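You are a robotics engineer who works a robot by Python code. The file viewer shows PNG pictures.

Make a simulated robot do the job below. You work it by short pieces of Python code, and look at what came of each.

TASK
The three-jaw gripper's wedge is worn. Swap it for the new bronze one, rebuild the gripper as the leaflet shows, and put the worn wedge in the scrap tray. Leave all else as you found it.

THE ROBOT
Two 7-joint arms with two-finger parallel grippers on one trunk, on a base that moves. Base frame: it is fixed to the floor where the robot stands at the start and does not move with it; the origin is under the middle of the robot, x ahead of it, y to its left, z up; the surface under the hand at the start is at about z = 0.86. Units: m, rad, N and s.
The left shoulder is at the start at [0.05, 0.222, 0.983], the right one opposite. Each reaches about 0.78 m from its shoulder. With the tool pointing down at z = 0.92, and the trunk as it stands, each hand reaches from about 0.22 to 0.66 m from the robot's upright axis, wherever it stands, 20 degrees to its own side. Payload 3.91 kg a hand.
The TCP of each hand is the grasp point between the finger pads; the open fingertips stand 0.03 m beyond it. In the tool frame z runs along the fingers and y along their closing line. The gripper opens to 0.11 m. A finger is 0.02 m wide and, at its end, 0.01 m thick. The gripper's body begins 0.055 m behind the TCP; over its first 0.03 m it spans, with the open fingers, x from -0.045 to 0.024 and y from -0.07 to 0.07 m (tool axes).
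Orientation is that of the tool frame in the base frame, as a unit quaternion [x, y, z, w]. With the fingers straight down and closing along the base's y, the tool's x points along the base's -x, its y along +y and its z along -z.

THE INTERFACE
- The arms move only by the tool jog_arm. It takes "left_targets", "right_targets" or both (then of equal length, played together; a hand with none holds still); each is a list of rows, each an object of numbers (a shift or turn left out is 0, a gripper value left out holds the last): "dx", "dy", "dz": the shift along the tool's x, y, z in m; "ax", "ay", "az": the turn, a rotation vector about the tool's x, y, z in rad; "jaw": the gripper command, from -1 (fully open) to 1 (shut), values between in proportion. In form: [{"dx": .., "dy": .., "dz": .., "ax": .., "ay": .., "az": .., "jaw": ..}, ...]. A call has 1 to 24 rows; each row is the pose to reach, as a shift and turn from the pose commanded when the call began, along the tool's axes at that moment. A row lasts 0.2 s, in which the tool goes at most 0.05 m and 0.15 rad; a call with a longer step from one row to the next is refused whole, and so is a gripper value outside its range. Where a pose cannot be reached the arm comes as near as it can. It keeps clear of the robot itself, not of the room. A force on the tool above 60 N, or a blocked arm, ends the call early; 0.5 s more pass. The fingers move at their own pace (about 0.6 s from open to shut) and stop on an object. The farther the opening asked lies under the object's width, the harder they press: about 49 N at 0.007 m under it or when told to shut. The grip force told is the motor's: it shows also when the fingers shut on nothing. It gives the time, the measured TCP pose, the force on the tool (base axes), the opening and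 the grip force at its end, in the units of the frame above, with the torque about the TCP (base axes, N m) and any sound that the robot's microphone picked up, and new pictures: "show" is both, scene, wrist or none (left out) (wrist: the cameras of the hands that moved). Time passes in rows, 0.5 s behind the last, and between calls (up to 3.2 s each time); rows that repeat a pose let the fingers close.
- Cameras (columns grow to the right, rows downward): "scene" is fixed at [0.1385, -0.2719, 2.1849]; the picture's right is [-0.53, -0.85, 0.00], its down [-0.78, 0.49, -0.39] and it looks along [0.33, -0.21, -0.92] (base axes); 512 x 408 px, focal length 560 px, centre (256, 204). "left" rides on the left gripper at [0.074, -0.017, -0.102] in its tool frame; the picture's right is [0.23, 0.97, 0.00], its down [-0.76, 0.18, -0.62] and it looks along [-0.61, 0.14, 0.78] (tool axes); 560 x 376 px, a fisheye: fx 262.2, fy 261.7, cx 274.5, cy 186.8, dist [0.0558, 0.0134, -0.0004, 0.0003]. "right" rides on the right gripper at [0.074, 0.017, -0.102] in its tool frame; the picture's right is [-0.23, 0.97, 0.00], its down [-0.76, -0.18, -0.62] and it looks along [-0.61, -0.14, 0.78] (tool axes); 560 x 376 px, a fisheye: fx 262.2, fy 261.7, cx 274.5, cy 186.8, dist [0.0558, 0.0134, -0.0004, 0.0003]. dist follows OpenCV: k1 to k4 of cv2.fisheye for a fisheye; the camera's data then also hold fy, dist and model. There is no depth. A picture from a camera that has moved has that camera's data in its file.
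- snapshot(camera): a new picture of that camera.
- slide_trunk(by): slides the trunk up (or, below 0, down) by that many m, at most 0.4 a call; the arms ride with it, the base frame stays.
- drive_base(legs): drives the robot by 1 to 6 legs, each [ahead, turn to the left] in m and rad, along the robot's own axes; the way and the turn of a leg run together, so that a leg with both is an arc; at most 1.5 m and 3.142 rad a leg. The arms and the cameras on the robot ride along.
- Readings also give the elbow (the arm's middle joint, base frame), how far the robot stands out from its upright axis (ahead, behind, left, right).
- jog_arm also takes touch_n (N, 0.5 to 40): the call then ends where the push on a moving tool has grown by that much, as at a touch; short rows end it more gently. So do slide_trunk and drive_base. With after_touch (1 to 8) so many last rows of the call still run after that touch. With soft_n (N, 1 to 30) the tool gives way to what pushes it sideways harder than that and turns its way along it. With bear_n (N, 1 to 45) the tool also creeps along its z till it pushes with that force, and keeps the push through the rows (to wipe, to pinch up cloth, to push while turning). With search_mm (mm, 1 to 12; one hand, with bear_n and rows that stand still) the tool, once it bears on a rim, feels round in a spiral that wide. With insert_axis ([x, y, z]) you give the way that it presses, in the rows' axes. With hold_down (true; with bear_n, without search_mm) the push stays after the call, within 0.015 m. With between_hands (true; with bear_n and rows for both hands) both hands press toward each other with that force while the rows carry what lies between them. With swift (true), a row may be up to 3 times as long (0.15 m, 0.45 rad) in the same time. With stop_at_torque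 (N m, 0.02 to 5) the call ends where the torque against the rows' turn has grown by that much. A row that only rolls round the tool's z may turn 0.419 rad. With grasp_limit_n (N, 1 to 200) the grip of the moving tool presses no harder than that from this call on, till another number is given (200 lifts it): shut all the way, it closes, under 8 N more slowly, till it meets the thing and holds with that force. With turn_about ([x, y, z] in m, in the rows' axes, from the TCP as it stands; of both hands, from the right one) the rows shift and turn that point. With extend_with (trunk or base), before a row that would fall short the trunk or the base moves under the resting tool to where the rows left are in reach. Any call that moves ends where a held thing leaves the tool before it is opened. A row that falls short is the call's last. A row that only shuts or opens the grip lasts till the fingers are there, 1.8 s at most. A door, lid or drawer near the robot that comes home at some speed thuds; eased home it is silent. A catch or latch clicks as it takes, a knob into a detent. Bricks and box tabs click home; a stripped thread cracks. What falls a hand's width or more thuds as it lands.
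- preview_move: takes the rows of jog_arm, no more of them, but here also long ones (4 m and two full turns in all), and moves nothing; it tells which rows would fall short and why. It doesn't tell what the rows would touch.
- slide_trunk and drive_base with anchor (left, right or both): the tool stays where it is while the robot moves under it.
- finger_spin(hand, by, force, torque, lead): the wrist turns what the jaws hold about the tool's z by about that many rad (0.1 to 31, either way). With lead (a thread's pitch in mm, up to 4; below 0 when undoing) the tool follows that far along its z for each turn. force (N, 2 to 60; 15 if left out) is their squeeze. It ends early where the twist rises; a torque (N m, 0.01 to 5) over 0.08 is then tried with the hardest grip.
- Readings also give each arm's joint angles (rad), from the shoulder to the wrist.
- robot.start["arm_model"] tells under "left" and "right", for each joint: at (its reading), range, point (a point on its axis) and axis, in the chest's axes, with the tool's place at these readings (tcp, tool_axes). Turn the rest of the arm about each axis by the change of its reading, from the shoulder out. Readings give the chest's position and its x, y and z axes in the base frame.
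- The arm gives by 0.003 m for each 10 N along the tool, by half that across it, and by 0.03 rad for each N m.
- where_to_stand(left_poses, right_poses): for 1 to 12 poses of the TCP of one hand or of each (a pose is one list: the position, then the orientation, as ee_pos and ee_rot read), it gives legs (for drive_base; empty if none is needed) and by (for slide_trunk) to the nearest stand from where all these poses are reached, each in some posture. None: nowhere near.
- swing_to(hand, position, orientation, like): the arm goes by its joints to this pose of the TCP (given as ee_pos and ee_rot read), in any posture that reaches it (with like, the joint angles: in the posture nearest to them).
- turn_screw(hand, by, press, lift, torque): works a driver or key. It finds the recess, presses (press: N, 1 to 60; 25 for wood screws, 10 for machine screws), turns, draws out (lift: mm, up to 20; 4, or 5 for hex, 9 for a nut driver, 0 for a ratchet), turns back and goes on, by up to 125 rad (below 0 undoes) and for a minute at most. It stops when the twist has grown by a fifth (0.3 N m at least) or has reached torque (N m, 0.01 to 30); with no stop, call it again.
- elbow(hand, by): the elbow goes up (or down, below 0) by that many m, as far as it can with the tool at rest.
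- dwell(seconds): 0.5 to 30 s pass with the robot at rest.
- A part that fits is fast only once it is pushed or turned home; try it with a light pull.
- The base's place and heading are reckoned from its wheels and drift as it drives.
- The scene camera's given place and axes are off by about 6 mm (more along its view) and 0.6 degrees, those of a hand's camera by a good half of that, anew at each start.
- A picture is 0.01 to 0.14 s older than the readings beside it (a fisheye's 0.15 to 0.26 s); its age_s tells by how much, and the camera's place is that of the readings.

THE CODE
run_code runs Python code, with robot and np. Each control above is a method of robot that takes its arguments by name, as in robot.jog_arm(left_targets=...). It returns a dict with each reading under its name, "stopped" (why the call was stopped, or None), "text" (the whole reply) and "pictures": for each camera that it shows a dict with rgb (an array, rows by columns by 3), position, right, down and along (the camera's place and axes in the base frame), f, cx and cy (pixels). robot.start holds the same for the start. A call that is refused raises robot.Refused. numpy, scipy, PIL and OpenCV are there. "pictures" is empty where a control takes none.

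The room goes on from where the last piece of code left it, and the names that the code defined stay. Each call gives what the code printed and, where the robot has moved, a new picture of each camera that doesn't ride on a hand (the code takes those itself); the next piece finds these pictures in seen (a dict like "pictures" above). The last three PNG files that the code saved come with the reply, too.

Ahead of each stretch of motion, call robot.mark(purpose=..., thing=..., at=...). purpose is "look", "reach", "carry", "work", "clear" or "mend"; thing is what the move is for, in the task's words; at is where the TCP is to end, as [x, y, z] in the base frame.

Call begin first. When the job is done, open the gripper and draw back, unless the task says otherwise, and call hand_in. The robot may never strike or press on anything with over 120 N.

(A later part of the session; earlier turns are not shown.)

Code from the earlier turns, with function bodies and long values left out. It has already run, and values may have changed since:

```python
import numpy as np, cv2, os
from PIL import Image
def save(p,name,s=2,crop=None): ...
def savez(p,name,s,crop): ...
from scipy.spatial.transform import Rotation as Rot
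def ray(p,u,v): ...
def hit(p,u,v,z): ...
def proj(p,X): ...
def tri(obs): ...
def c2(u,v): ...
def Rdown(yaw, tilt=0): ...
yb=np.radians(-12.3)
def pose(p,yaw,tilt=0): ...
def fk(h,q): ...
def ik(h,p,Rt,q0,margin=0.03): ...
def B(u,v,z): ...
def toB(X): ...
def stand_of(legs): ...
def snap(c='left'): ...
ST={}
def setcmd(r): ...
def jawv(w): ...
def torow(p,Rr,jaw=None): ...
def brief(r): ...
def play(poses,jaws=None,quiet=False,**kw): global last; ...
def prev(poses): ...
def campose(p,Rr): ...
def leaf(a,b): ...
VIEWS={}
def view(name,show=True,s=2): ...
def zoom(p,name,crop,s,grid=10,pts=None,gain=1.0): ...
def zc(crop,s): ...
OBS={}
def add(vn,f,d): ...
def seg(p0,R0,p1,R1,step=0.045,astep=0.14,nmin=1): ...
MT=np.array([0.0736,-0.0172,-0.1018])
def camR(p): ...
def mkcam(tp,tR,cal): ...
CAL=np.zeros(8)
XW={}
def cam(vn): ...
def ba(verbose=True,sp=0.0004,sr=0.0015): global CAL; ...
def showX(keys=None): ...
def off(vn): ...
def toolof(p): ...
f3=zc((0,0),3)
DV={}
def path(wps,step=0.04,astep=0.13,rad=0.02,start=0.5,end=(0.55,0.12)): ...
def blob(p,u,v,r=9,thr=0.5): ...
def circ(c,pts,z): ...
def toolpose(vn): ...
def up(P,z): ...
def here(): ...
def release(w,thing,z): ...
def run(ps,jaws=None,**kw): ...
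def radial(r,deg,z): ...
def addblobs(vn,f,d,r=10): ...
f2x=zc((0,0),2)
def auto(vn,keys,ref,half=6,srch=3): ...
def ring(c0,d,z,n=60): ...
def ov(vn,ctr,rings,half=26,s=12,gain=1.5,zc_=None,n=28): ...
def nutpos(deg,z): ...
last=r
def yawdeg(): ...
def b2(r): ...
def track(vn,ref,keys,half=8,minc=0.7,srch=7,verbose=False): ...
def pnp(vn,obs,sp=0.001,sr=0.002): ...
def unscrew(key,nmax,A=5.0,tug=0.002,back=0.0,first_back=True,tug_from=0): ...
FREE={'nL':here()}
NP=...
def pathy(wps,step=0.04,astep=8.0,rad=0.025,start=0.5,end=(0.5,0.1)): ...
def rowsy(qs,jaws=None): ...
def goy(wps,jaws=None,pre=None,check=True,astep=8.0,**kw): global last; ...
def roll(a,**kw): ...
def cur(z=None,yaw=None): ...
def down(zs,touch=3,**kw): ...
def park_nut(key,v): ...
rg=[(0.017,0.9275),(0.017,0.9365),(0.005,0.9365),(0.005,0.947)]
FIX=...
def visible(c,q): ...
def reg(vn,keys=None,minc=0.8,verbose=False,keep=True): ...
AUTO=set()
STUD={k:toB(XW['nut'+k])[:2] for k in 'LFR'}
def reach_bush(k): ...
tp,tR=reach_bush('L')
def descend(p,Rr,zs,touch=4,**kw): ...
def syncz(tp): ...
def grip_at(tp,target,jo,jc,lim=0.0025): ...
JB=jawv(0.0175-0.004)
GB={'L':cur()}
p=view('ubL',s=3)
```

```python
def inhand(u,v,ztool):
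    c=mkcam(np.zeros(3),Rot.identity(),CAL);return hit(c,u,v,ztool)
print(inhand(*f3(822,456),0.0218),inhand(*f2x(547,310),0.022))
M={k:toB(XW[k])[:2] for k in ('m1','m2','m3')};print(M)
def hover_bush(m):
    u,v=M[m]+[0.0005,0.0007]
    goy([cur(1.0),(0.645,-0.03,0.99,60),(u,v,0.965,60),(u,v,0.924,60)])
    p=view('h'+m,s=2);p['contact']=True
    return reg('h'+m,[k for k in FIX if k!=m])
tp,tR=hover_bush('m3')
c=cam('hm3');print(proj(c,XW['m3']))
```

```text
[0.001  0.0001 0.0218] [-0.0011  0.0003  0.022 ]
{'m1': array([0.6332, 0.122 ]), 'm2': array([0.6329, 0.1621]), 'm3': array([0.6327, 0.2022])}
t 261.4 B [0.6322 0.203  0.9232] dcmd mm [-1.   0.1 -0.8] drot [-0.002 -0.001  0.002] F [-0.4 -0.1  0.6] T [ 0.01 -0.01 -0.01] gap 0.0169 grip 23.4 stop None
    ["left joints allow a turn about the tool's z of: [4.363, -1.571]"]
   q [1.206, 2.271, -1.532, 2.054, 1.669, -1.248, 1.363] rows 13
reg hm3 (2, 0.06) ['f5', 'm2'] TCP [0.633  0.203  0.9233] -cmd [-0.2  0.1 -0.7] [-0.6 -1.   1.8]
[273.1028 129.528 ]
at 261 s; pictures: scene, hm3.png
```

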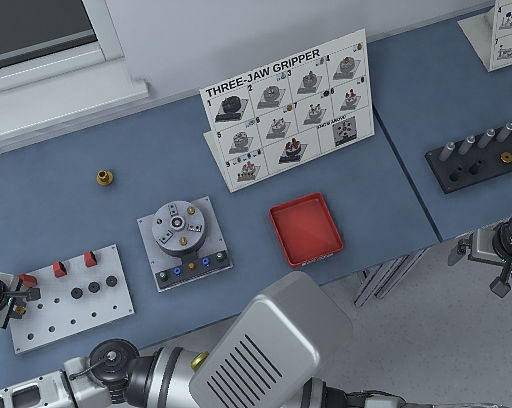

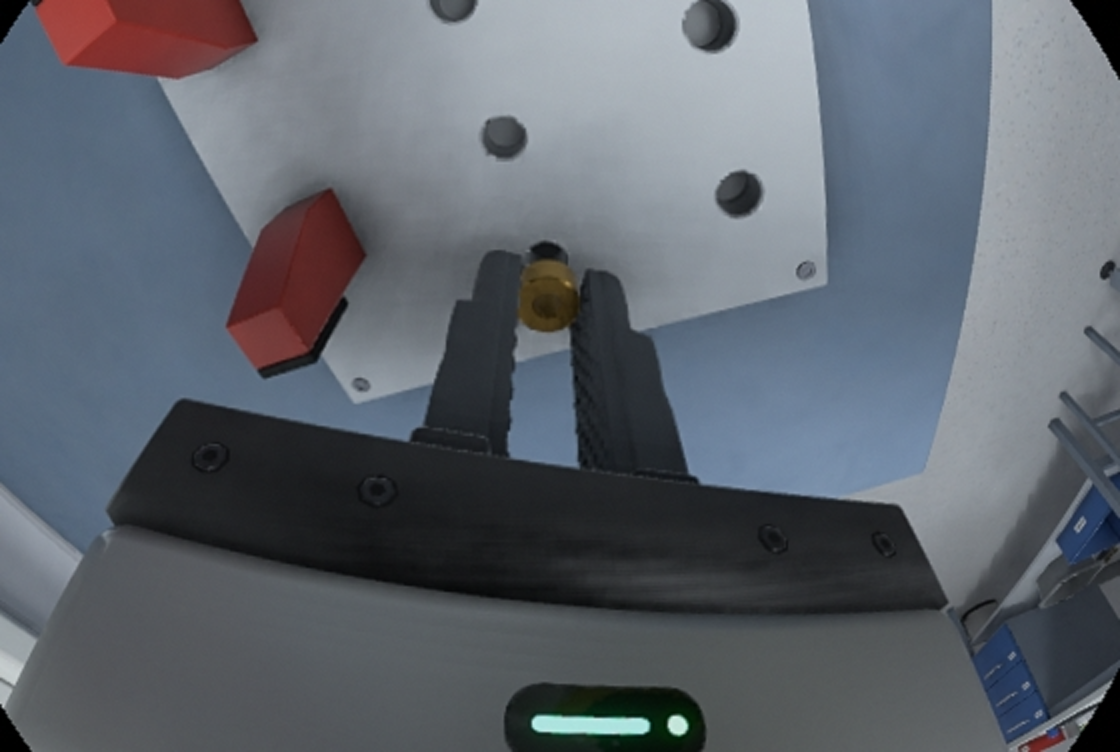

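```python
ST['p']=ST['p'].copy();syncz(tp)
r=descend(ST['p']+B(0,-0.0002,0),ST['R'],[0.918,0.913,0.909,0.906,0.903,0.901],touch=3)
p=view('dm3',s=2);p['contact']=True;reg('dm3',[k for k in FIX if k!='m3'])
```

```text
t 262.9 B [0.6332 0.2021 0.9069] dcmd mm [-0.  -0.6 -0.3] drot [0.    0.    0.002] F [-0.2  0.2  1.3] T [-0.01  0.03 -0.03] gap 0.0169 grip 23.7 stop stopped in row 5 (
reg dm3 (2, 0.03) ['f5', 'm2'] TCP [0.6335 0.2017 0.9073] -cmd [ 0.3 -1.   0.1] [-0.1 -0.9  1.4]
at 263 s; pictures: scene, dm3.png
```

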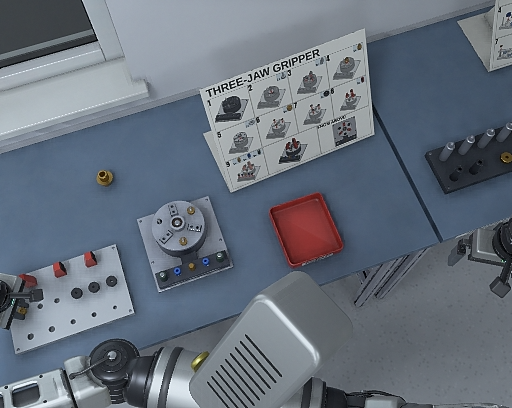

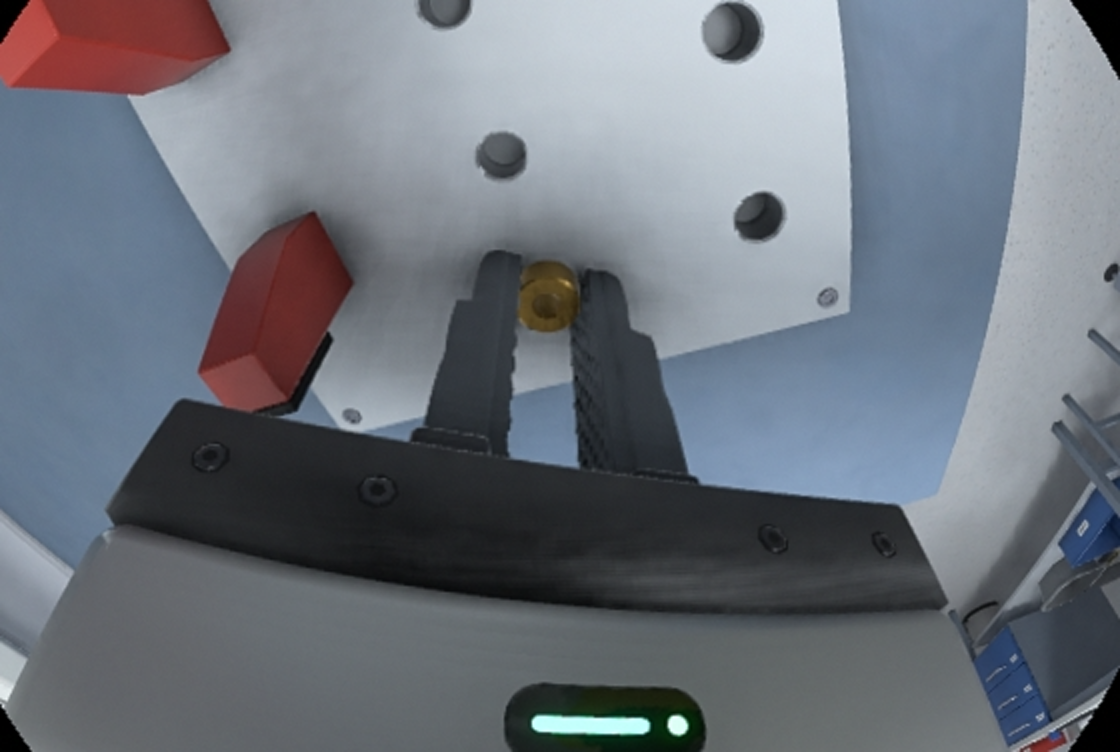

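```python
BP={'L':cur()}
add('dm3',f2x,dict(pFL=(828,297),pBL=(351,416)));add('hm3',f2x,dict(pFL=(806,270),pBL=(361,384)))
for k in ('pFL','pBL'): XW[k]=hit(cam('dm3'),*OBS[k]['dm3'],0.8758);FIX.append(k)
def reach_bush(k):
    u,v=STUD[k]+[0.0002,0.0005]
    robot.mark(purpose="reach",thing="brass bush",at=B(u,v,0.9595).tolist())
    q=cur()
    goy([cur(0.97),(0.645,-0.03,0.993,60),(u,v,1.0,60),(u,v,0.970,60)])
    goy([cur(0.9602)],step=0.012,start=None)
    p=view('ab'+k,False);p['contact']=True
    return reg('ab'+k)
def move_bush(k,m):
    release(0.027,"brass bush",0.95)
    tp,tR=reach_bush(k)
    r=grip_at(tp,(*STUD[k],0.9598),jawv(0.027),JB)
    if not 0.0155<r['left_finger_gap']<0.0185: raise RuntimeError('gap')
    p=view('gb'+k,False);p['contact']=True;reg('gb'+k);GB[k]=cur()
    robot.mark(purpose="carry",thing="brass bush",at=B(*M[m],0.907).tolist())
    r=down(ST['p'][2]+np.array([0.006,0.018,0.030]),touch=12)
    if r['stopped']: raise RuntimeError('held')
    tp,tR=hover_bush(m)
    syncz(tp);d=np.clip(M[m]+[0.0003,0.0004]-toB(tp)[:2],-0.002,0.002)
    r=descend(ST['p']+B(*d,0),ST['R'],[0.917,0.912,0.908,0.905,0.902],touch=3)
    p=view('d'+m,s=2);p['contact']=True;BP[k]=cur()
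    if not(r['stopped'] and r['left_ee_pos'][2]<0.9088): raise RuntimeError('not seated')
move_bush('F','m2')
move_bush('R','m1')
```

```text
t 266.6 B [ 0.6538 -0.2026  0.9716] dcmd mm [-0.7 -0.2  1.6] drot [0.    0.    0.002] F [ 0.5 -0.3 -0.6] T [ 0.02 -0.01 -0.03] gap 0.0268 grip 0.1 stop None
    ["left joints allow a turn about the tool's z of: [5.585, -0.175]"]
   q [1.351, 0.949, -1.227, 2.098, 1.541, -1.777, 2.714] rows 14
t 267.4 B [ 0.6546 -0.2034  0.9626] dcmd mm [ 0.1 -1.   2.4] drot [0.    0.    0.002] F [ 0.4  0.1 -0.9] T [0.01 0.   0.01] gap 0.0268 grip 0.1 stop None
    ["left joints allow a turn about the tool's z of: [5.585, -0.175]"]
   q [1.33, 0.953, -1.236, 2.1, 1.518, -1.758, 2.71] rows 3
reg abF (6, 0.24) ['pFR', 'sRB', 'blueL', 'blueR', 'sil', 'rod'] TCP [ 0.6544 -0.2026  0.9628] -cmd [-0.1 -0.2  2.6] [-0.8  1.   1.5]
t 268.2 z 0.9609 d [-1.6  0.2  0.6] F [-0.2  0.4  2.2] Tz 0.01 gap 0.0167 24.1 q [ 1.33  0.95 -1.24  2.1   1.51 -1.75  2.71] []
reg gbF (6, 0.18) ['pFR', 'sRB', 'blueL', 'blueR', 'sil', 'rod'] TCP [ 0.6541 -0.2034  0.9604] -cmd [-0.3 -0.7  0.2] [-3.1 -2.4 -0.3]
t 269.8 B [ 0.6533 -0.2017  0.9899] dcmd mm [-1.1  1.  -0.4] drot [-0.002 -0.001  0.002] F [-0.   0.2  0.7] T [0.02 0.   0.01] gap 0.0167 grip 23.2 stop None
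t 272.8 B [0.6332 0.1624 0.9224] dcmd mm [-0.2 -0.4 -1.6] drot [-0.002 -0.001  0.002] F [ 0.2 -0.7 -0.4] T [ 0.   -0.01  0.  ] gap 0.0167 grip 23.6 stop None
    ["left joints allow a turn about the tool's z of: [4.538, -1.396]"]
   q [1.3, 2.222, -1.552, 2.159, 1.599, -1.316, 1.525] rows 13
reg hm2 (4, 0.11) ['f4', 'f5', 'm1', 'pFL'] TCP [0.6325 0.1621 0.922 ] -cmd [-0.9 -0.7 -2. ] [-0.6  0.6  0.2]
t 274.0 B [0.6332 0.1633 0.9155] dcmd mm [-0.8  0.2 -0.3] drot [-0.002 -0.001  0.002] F [-0.9  0.   0.9] T [-0.01  0.01  0.03] gap 0.0167 grip 23.1 stop stopped in row 4 (
Traceback (most recent call last):
  File "code63", line 27, in <module>
    move_bush('F','m2')
    ~~~~~~~~~^^^^^^^^^^
  File "code63", line 26, in move_bush
    if not(r['stopped'] and r['left_ee_pos'][2]<0.9088): raise RuntimeError('not seated')
                                                         ^^^^^^^^^^^^^^^^^^^^^^^^^^^^^^^^
RuntimeError: not seated
at 274 s; pictures: scene, hm2.png, dm2.png
```

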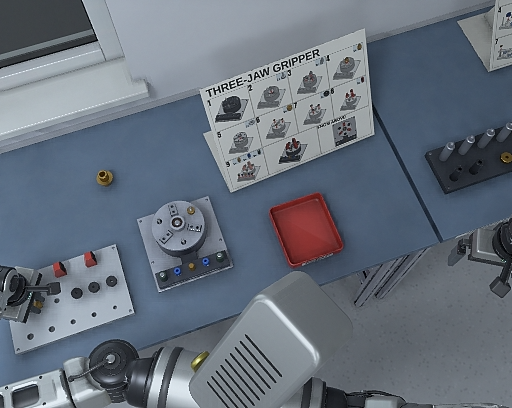

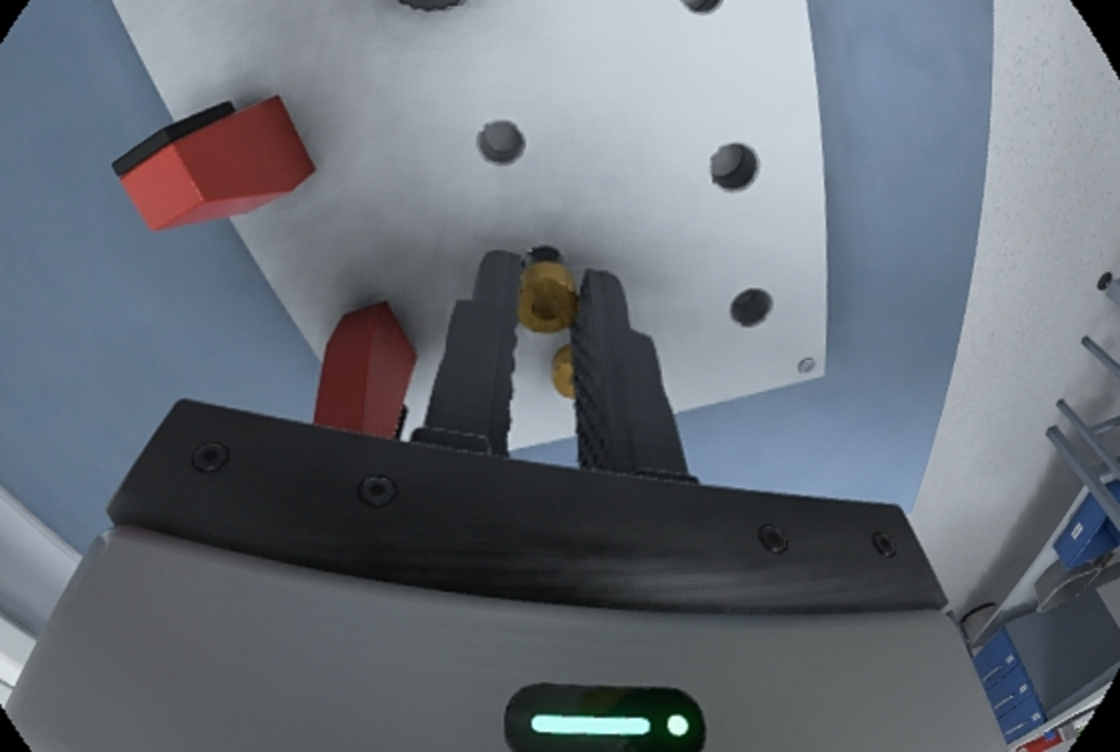

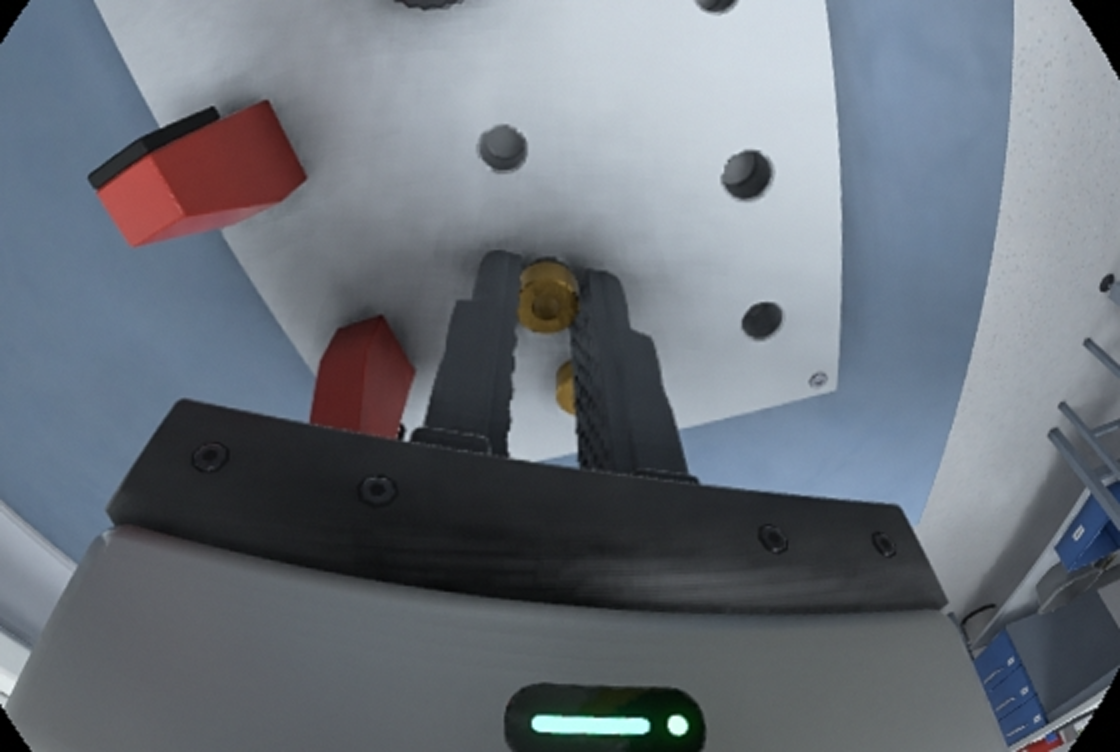

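```python
tp,tR=reg('dm2',[k for k in FIX if k!='m2'])
def brass(vn,crop=(250,120,298,175)):
    im=VIEWS[vn]['rgb'][crop[1]:crop[3],crop[0]:crop[2]].astype(np.float32);s=8
    im=cv2.resize(im,None,fx=s,fy=s,interpolation=cv2.INTER_CUBIC)
    y=(im[...,0]-im[...,2])/(im.sum(2)+30)
    m=(y>0.09).astype(np.uint8);n,lab,st,ce=cv2.connectedComponentsWithStats(m);i=1+np.argmax(st[1:,4])
    x,yy,w,h=st[i,:4];return np.array([x+w/2,yy,yy+h,w])/s+[crop[0]-.5,crop[1]-.5,crop[1]-.5,0]
for vn in ('gbL','ubL','hm3','dm3','gbF','hm2','dm2'): print(vn,brass(vn))
Image.fromarray(np.hstack([np.array(Image.fromarray(VIEWS[v]['rgb'][115:175,250:298]).resize((480,600),Image.BICUBIC)) for v in ('hm3','hm2','dm2')])).save('a.png')
print(M,toB(hit(cam('hm3'),*f2x(504,136),0.8745)),toB(hit(cam('dm3'),*f2x(501,155),0.8745)))
```

```text
reg dm2 (4, 0.09) ['f4', 'f5', 'm1', 'pFL'] TCP [0.6337 0.1621 0.9135] -cmd [-0.4 -1.1 -2.3] [-2.5 -0.7  1.1]
gbL [274.    129.875 163.75   31.75 ]
ubL [273.8125 129.75   165.      31.125 ]
hm3 [273.9375 128.625  165.25    31.625 ]
dm3 [273.875 130.25  165.375  31.5  ]
gbF [273.625 130.875 164.375  31.25 ]
hm2 [273.5  129.75 166.    31.  ]
dm2 [273.4375 130.     166.      30.875 ]
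{'m1': array([0.6332, 0.122 ]), 'm2': array([0.6329, 0.1621]), 'm3': array([0.6327, 0.2022])} [0.6326 0.1617 0.8745] [0.6331 0.1617 0.8745]
at 274 s; pictures: a.png
```

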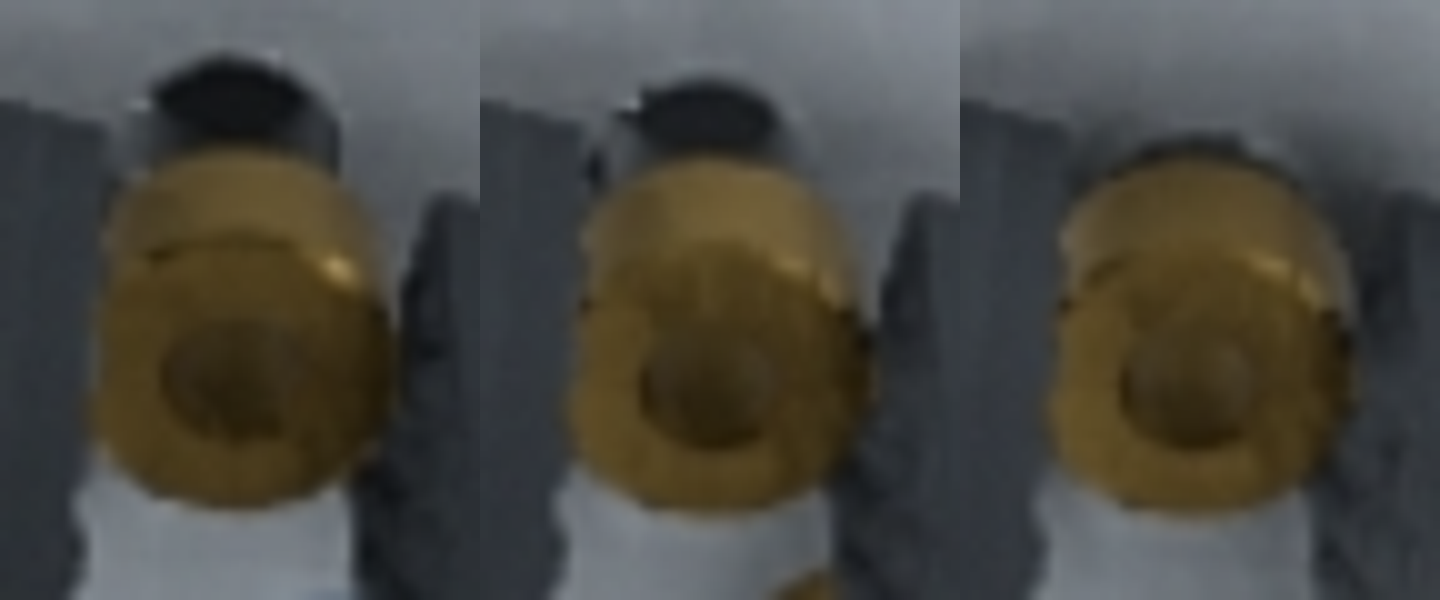

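```python
robot.mark(purpose="mend",thing="brass bush",at=B(*M['m2'],0.908).tolist())
t=ST['p']+B(-0.0011,-0.0008,0);z=ST['p'][2]
r=descend(t,ST['R'],[z+0.0008,z-0.002,z-0.006,z-0.009,z-0.012],touch=3)
p=view('dm2',s=2);p['contact']=True;reg('dm2',[k for k in FIX if k!='m2'])
```

```text
t 275.2 B [0.6335 0.1624 0.9136] dcmd mm [ 0.5 -0.  -0.3] drot [-0.002 -0.001  0.002] F [0.2 0.2 1.1] T [ 0.01  0.01 -0.01] gap 0.0167 grip 23.3 stop stopped in row 3 (
reg dm2 (4, 0.1) ['f4', 'f5', 'm1', 'pFL'] TCP [0.6332 0.1613 0.9128] -cmd [ 0.2 -1.1 -1.1] [-1.3 -0.5  1. ]
at 275 s; pictures: scene, dm2.png
```

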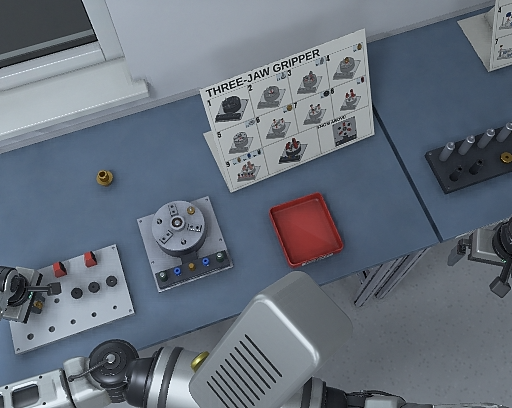

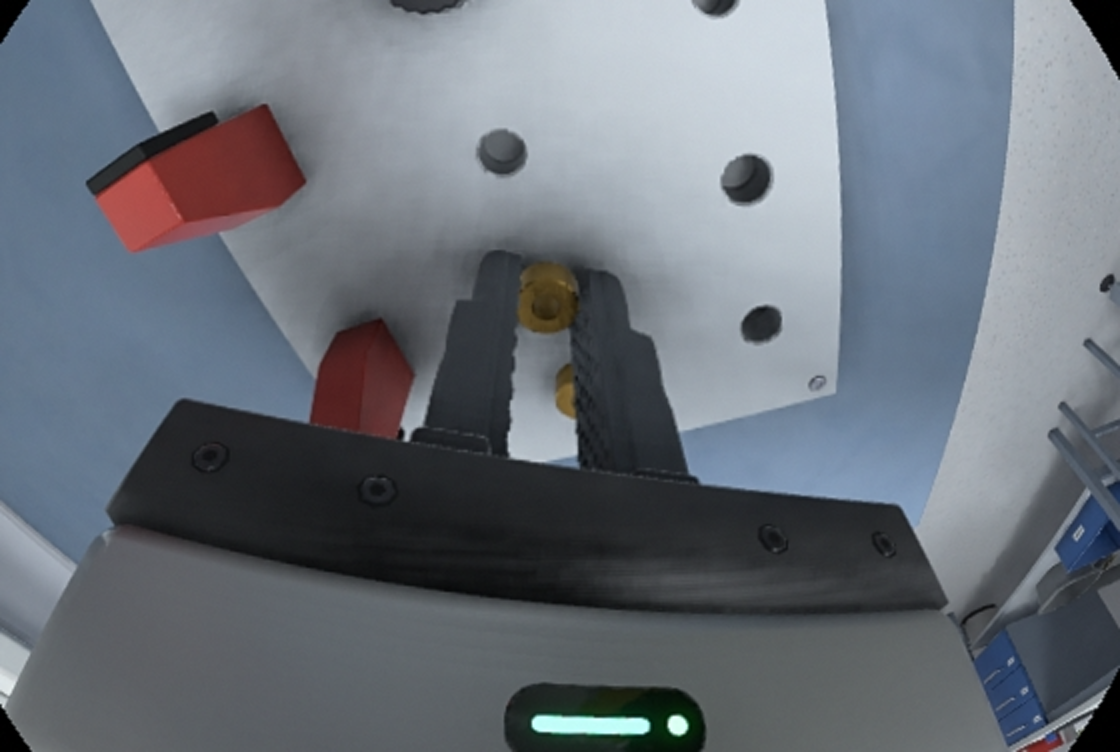

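```python
def feel(n=6,mm=2,rows=3):
    global last
    R0=ST['R'];r=robot.jog_arm(left_targets=[dict(dx=0.0)]*rows,bear_n=n,search_mm=mm);last=r
    p0=ST['p'].copy();ST['p']=np.array(r['left_ee_pos'])
    print('moved',np.round(1000*toB(ST['p']-p0),1));brief(r);return r
r=feel(6,2)
p=view('dm2',s=2);p['contact']=True;reg('dm2',[k for k in FIX if k!='m2'])
```

```text
moved [-0.5 -1.7 -4.8]
t 281.9 B [0.6325 0.1607 0.9091] dcmd mm [0. 0. 0.] drot [ 0.005 -0.015  0.006] F [1.  0.7 0.8] T [ 0.   -0.02 -0.05] gap 0.0167 grip 23.5 stop stopped in row 3 (left hand): it sank and bears again, or is held from two sides; the commanded pose is now the measured one
    ["left joints allow a turn about the tool's z of: [4.538, -1.396]", 'the left tool went since the first touch: [-0.0014, -0.0012, 0.0001]', 'stopped in row 3 (left hand): it sank and bears again, or is held from two sides; the commanded pose is now the measured one']
reg dm2 (4, 0.05) ['f4', 'f5', 'm1', 'pFL'] TCP [0.6322 0.1601 0.9083] -cmd [-0.3 -0.7 -0.8] [  4.5 -15.8   6.7]
at 282 s; pictures: scene, dm2.png
```

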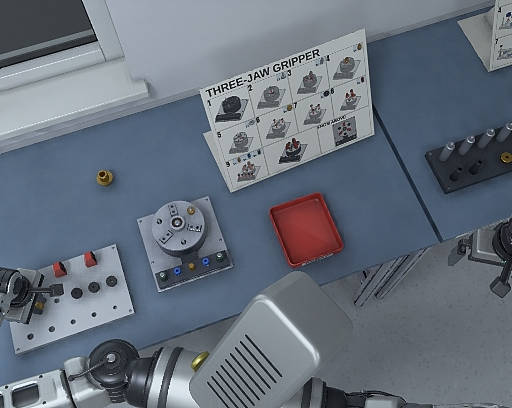

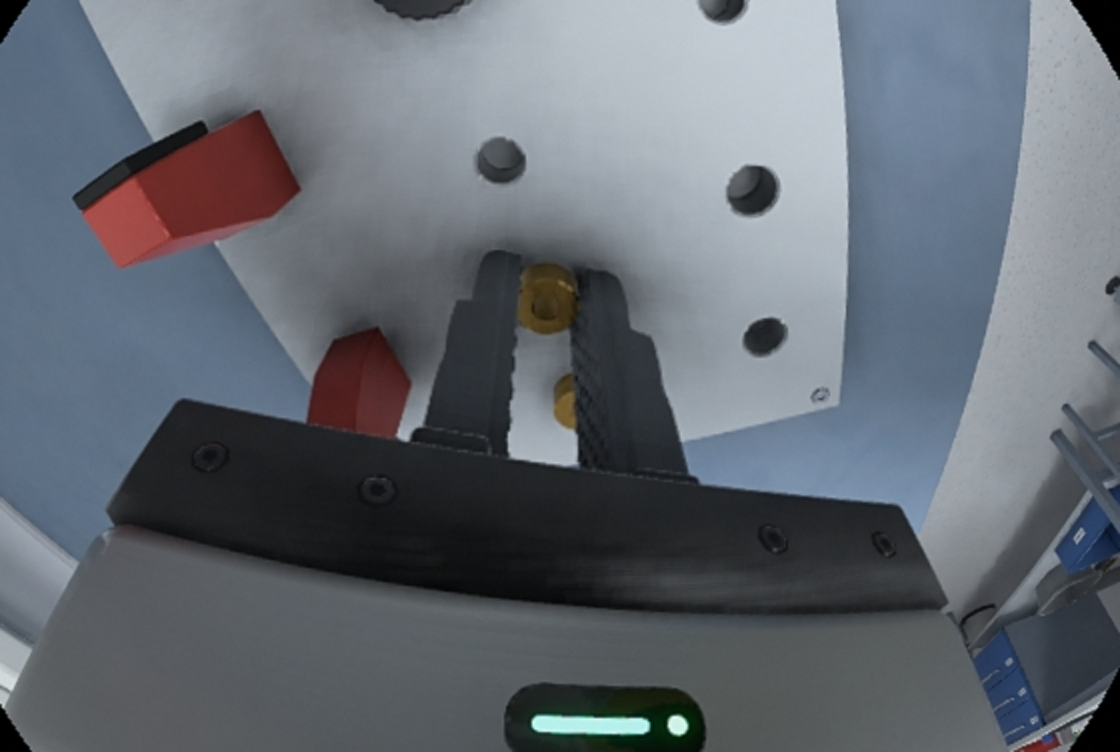

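```python
def rowsy(qs,jaws=None):
    if jaws is None or np.isscalar(jaws): jaws=[jaws]*len(qs)
    rows=[];dl=(Rdown(yb+np.radians(ST['yaw'])).inv()*ST['R']).as_rotvec()
    for i,(q,j) in enumerate(zip(qs,jaws)):
        d=ST['R'].inv().apply(B(*q[:3])-ST['p']);a=-np.radians(q[3]-ST['yaw'])
        f=1.0 if i==len(qs)-1 else min(1,i/3)
        Rr=Rot.from_rotvec(-f*dl)*Rot.from_rotvec([0,0,a]);rv=Rr.as_rotvec();n=np.linalg.norm(rv)
        if n>1e-6:
            rv=min([rv/n*(n+2*np.pi*k) for k in (-1,0,1)],key=lambda x:abs(x[2]-a))
        row=dict(dx=float(d[0]),dy=float(d[1]),dz=float(d[2]),ax=float(rv[0]),ay=float(rv[1]),az=float(rv[2]))
        if j is not None: row['jaw']=float(j)
        rows.append(row)
    return rows
def adopt(vn=None):
    """after a compliant call: the command is the measured pose"""
    p=np.array(last['left_ee_pos']);Rm=Rot.from_quat(last['left_ee_rot'])
    if vn:
        tp,tR=toolpose(vn);p=(p+tp)/2;Rm=Rot.from_rotvec((tR*Rm.inv()).as_rotvec()/2)*Rm
    ST['p']=p;ST['R']=Rm
adopt('dm2');BP['F']=(0.6327,0.1606,0.9083,60)
def bush_fwd(vn,gz):
    return (brass(vn)[2]-165.3)*0.00062+(gz-0.9593)*0.6+0.0002
FW=np.array([np.cos(np.radians(60)),np.sin(np.radians(60))])
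release(0.027,"brass bush",0.95)
k,m='R','m1'
tp,tR=reach_bush(k)
r=grip_at(tp,(*STUD[k],0.9595),jawv(0.027),JB)
p=view('gb'+k,False);p['contact']=True;gp,_=reg('gb'+k);GB[k]=cur()
robot.mark(purpose="carry",thing="brass bush",at=B(*M[m],0.907).tolist())
r=down(ST['p'][2]+np.array([0.006,0.018,0.030]),touch=12)
if r['stopped']: raise RuntimeError('held')
def hover_bush(m):
    u,v=M[m]+[0.0002,0.0002]
    goy([cur(1.0),(0.660,-0.06,0.993,60),(u,v,0.965,60),(u,v,0.925,60)])
    p=view('h'+m,s=2);p['contact']=True
    return reg('h'+m,[k for k in FIX if k!=m])
tp,tR=hover_bush(m)
print(brass('hm1'),bush_fwd('hm1',gp[2]))
```

```text
t 285.8 B [ 0.723  -0.2427  0.9705] dcmd mm [-0.6 -1.1  0.5] drot [-0.002  0.004 -0.001] F [-0.5  0.2  0.2] T [0.01 0.01 0.  ] gap 0.0266 grip 0.1 stop None
    ["left joints allow a turn about the tool's z of: [5.411, -0.524]"]
   q [1.41, 0.803, -1.271, 1.752, 1.497, -1.772, 2.512] rows 15
t 286.8 B [ 0.7231 -0.241   0.9605] dcmd mm [-0.5  0.7  0.3] drot [-0.001  0.002 -0.001] F [ 0.6 -0.1 -0.1] T [-0.03  0.01  0.02] gap 0.0266 grip 0.1 stop None
    ["left joints allow a turn about the tool's z of: [5.411, -0.524]"]
   q [1.389, 0.806, -1.276, 1.756, 1.48, -1.751, 2.51] rows 3
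reg abR (7, 0.2) ['pFR', 'sRF', 'sRB', 'blueL', 'blueR', 'greenR', 'sil'] TCP [ 0.7228 -0.2413  0.9601] -cmd [-0.8  0.3 -0.1] [-2.8  4.8 -2.5]
t 287.6 z 0.9603 d [-0.6 -0.4  0.8] F [0.7 1.4 2.8] Tz -0.01 gap 0.0167 23.8 q [ 1.39  0.8  -1.28  1.75  1.48 -1.75  2.51] []
reg gbR (7, 0.25) ['pFR', 'sRF', 'sRB', 'blueL', 'blueR', 'greenR', 'sil'] TCP [ 0.7236 -0.2424  0.9598] -cmd [-0.7  0.1  0.3] [-2.7  5.6 -1.4]
t 289.2 B [ 0.7237 -0.2425  0.9895] dcmd mm [-0.5  0.   0. ] drot [-0.001  0.002 -0.001] F [0.7 0.1 0.2] T [ 0.   -0.01  0.04] gap 0.0167 grip 23.9 stop None
t 292.1 B [0.6319 0.1242 0.9257] dcmd mm [-1.5  2.   0.7] drot [-0.001  0.002 -0.001] F [ 0.6 -0.4 -0.3] T [-0.02  0.01 -0.03] gap 0.0167 grip 24.0 stop None
    ["left joints allow a turn about the tool's z of: [4.538, -1.222]"]
   q [1.326, 2.155, -1.527, 2.243, 1.58, -1.363, 1.677] rows 13
reg hm1 (4, 0.1) ['f3', 'f4', 'f5', 'pFL'] TCP [0.633  0.1225 0.9264] -cmd [-0.4  0.4  1.4] [-0.8  2.9 -1.1]
[273.4375 129.5    166.      30.875 ] 0.0009297790699600711
at 292 s; pictures: scene, hm1.png
```

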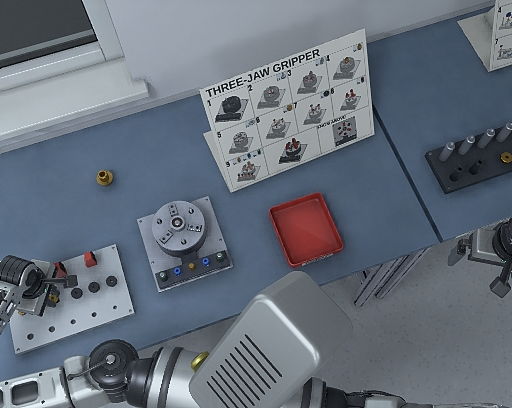

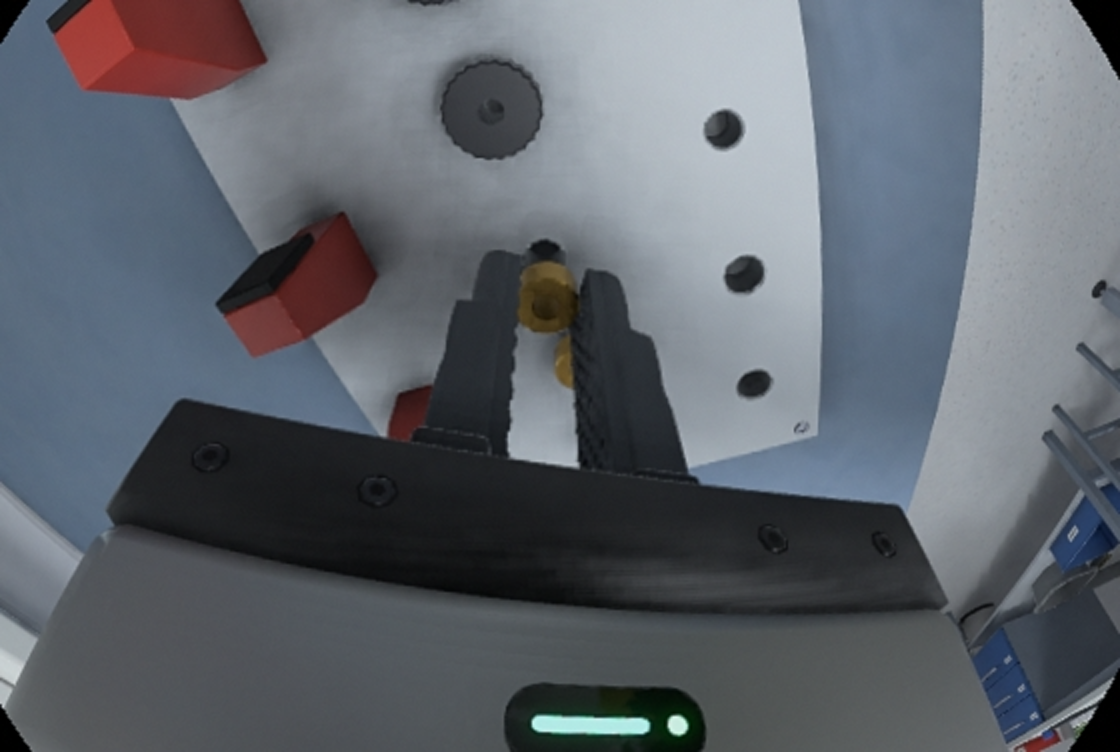

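```python
syncz(tp)
r=descend(ST['p']+B(-0.0006,-0.0009,0),ST['R'],[0.919,0.914,0.910,0.906,0.903,0.901],touch=4)
p=view('dm1',s=2);p['contact']=True;reg('dm1',[k for k in FIX if k!='m1']);BP['R']=cur()
```

```text
t 293.7 B [0.6332 0.1223 0.9079] dcmd mm [ 0.4  1.  -0.3] drot [-0.001  0.002 -0.001] F [-0.5  0.9  0.4] T [-0.01 -0.    0.03] gap 0.0167 grip 23.7 stop stopped in row 5 (
reg dm1 (4, 0.08) ['f3', 'f4', 'f5', 'pFL'] TCP [0.6327 0.1209 0.908 ] -cmd [-0.1 -0.3 -0.2] [-0.8  1.9 -1.8]
at 294 s; pictures: scene, dm1.png
```

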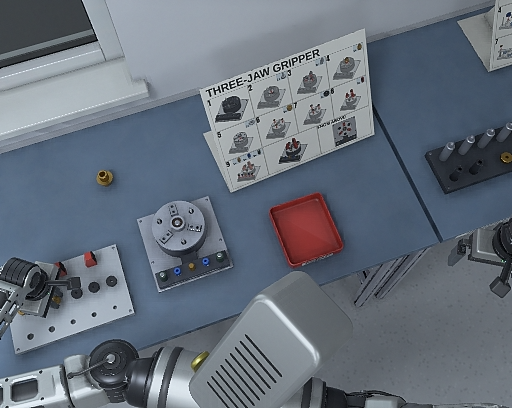

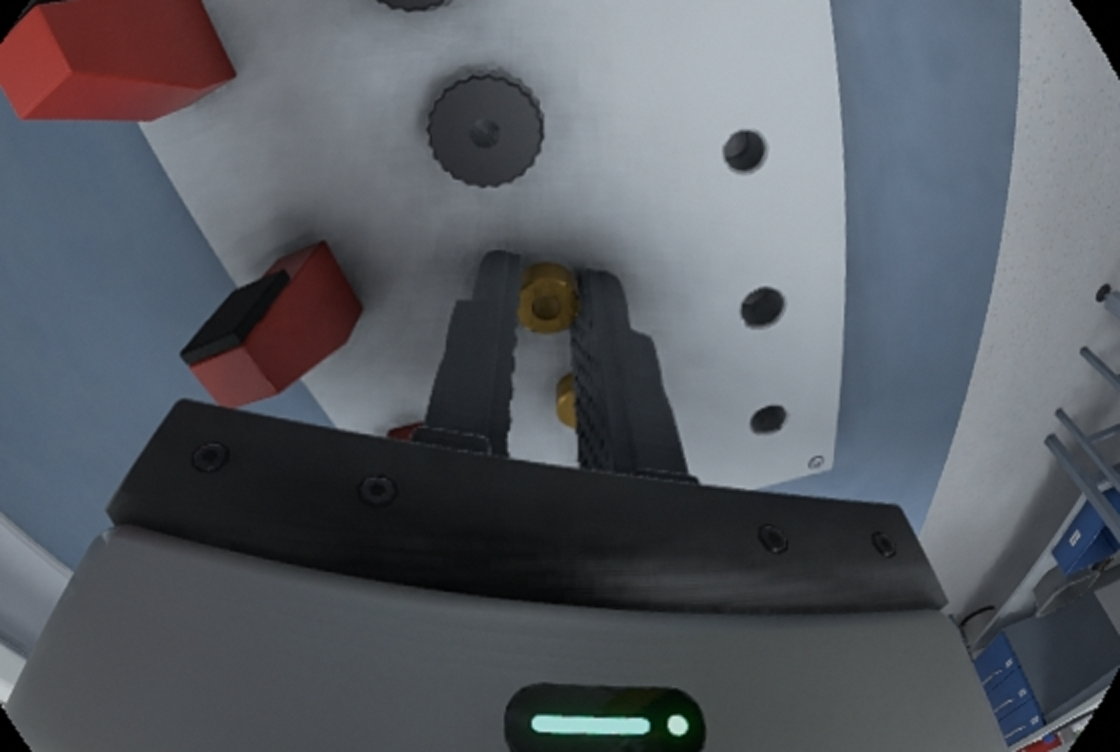

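```python
CT=toB(XW['rod'])[:2];print(CT,np.mean(list(STUD.values()),0))
CT=(CT+np.mean(list(STUD.values()),0))/2
release(0.027,"brass bush",0.95)
robot.mark(purpose="reach",thing="gripper's cover",at=B(*CT,0.965).tolist())
u,v=CT+[0.0005,0.0]
qs=[cur(0.97),(0.65,-0.04,0.995,60),(u,v,1.002,60),(u,v,0.977,60)];n=len(pathy(qs))
goy(qs,jaws=[None]*3+[jawv(0.046)]*(n-3))
goy([cur(0.9655)],step=0.012,start=None)
p=view('aCv',s=3);p['contact']=True;tp,tR=reg('aCv')
```

```text
[ 0.7001 -0.2028] [ 0.7003 -0.2025]
t 297.3 B [ 0.7005 -0.2031  0.9766] dcmd mm [-0.2 -0.5 -0.4] drot [-0.003  0.001 -0.003] F [-0.  -0.9  1.2] T [ 0.01 -0.02 -0.01] gap 0.0457 grip 0.0 stop None
    ["left joints allow a turn about the tool's z of: [5.411, -0.349]"]
   q [1.363, 0.939, -1.22, 1.93, 1.52, -1.782, 2.553] rows 13
t 298.1 B [ 0.6985 -0.2032  0.9649] dcmd mm [-2.2 -0.5 -0.6] drot [-0.003  0.001 -0.003] F [-0.4 -0.4  0.6] T [0.   0.   0.04] gap 0.0457 grip 0.7 stop None
    ["left joints allow a turn about the tool's z of: [5.411, -0.349]"]
   q [1.34, 0.942, -1.229, 1.934, 1.499, -1.761, 2.548] rows 3
reg aCv (7, 0.32) ['f1', 'pFR', 'sRB', 'blueL', 'blueR', 'sil', 'rod'] TCP [ 0.7001 -0.2025  0.9661] -cmd [-0.5  0.2  0.6] [-2.9  0.5 -2.3]
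at 298 s; pictures: scene, aCv.png
```

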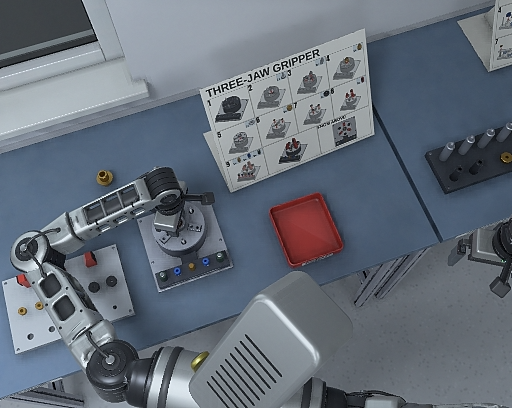

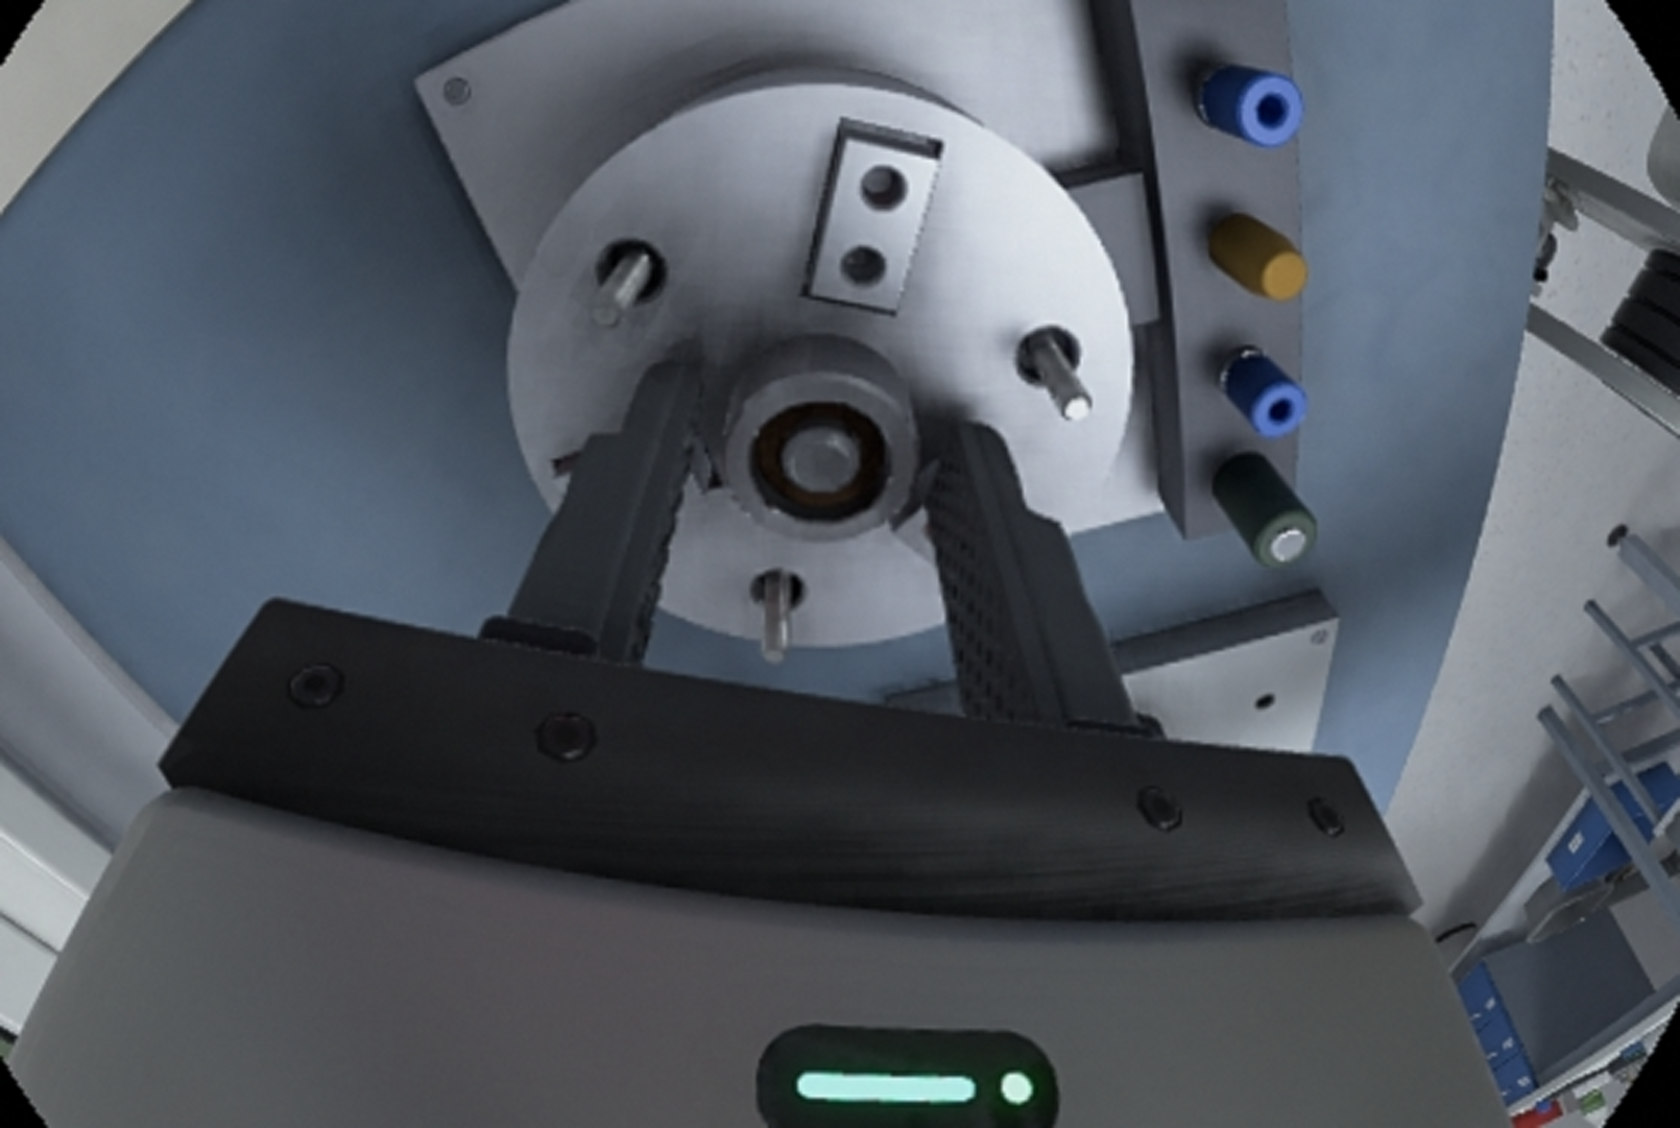

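```python
r=grip_at(tp,(*CT,0.9652),jawv(0.046),1.0)
p=view('gCv',False);p['contact']=True;reg('gCv');GC=cur()
robot.mark(purpose="carry",thing="gripper's cover",at=B(0.803,0.04,0.905).tolist())
r=down(ST['p'][2]+np.array([0.004,0.012,0.022,0.032,0.039,0.04]),touch=15)
p=view('uCv',s=3);p['contact']=True;reg('uCv',[k for k in FIX if k!='rod'])
```

```text
t 298.9 z 0.9649 d [-2.3 -0.3 -0.3] F [-0.4  0.4  2.8] Tz -0.02 gap 0.0351 49.1 q [ 1.34  0.94 -1.23  1.93  1.5  -1.76  2.55] []
reg gCv (7, 0.32) ['f1', 'pFR', 'sRB', 'blueL', 'blueR', 'sil', 'rod'] TCP [ 0.7    -0.2027  0.9652] -cmd [-0.7  0.2  0. ] [-3.9 -1.9 -2.9]
t 301.1 B [ 0.6993 -0.2031  1.0056] dcmd mm [-1.4 -0.2  0.4] drot [-0.004 -0.002 -0.003] F [ 0.4  0.3 -2.1] T [0.01 0.03 0.02] gap 0.0351 grip 49.2 stop None
reg uCv (8, 0.13) ['f1', 'f2', 'pFR', 'pBR', 'sRB', 'blueL', 'blueR', 'sil'] TCP [ 0.7    -0.2026  1.0035] -cmd [-0.7  0.2 -1.7] [-3.4 -1.5 -3.1]
at 301 s; pictures: scene, uCv.png
```

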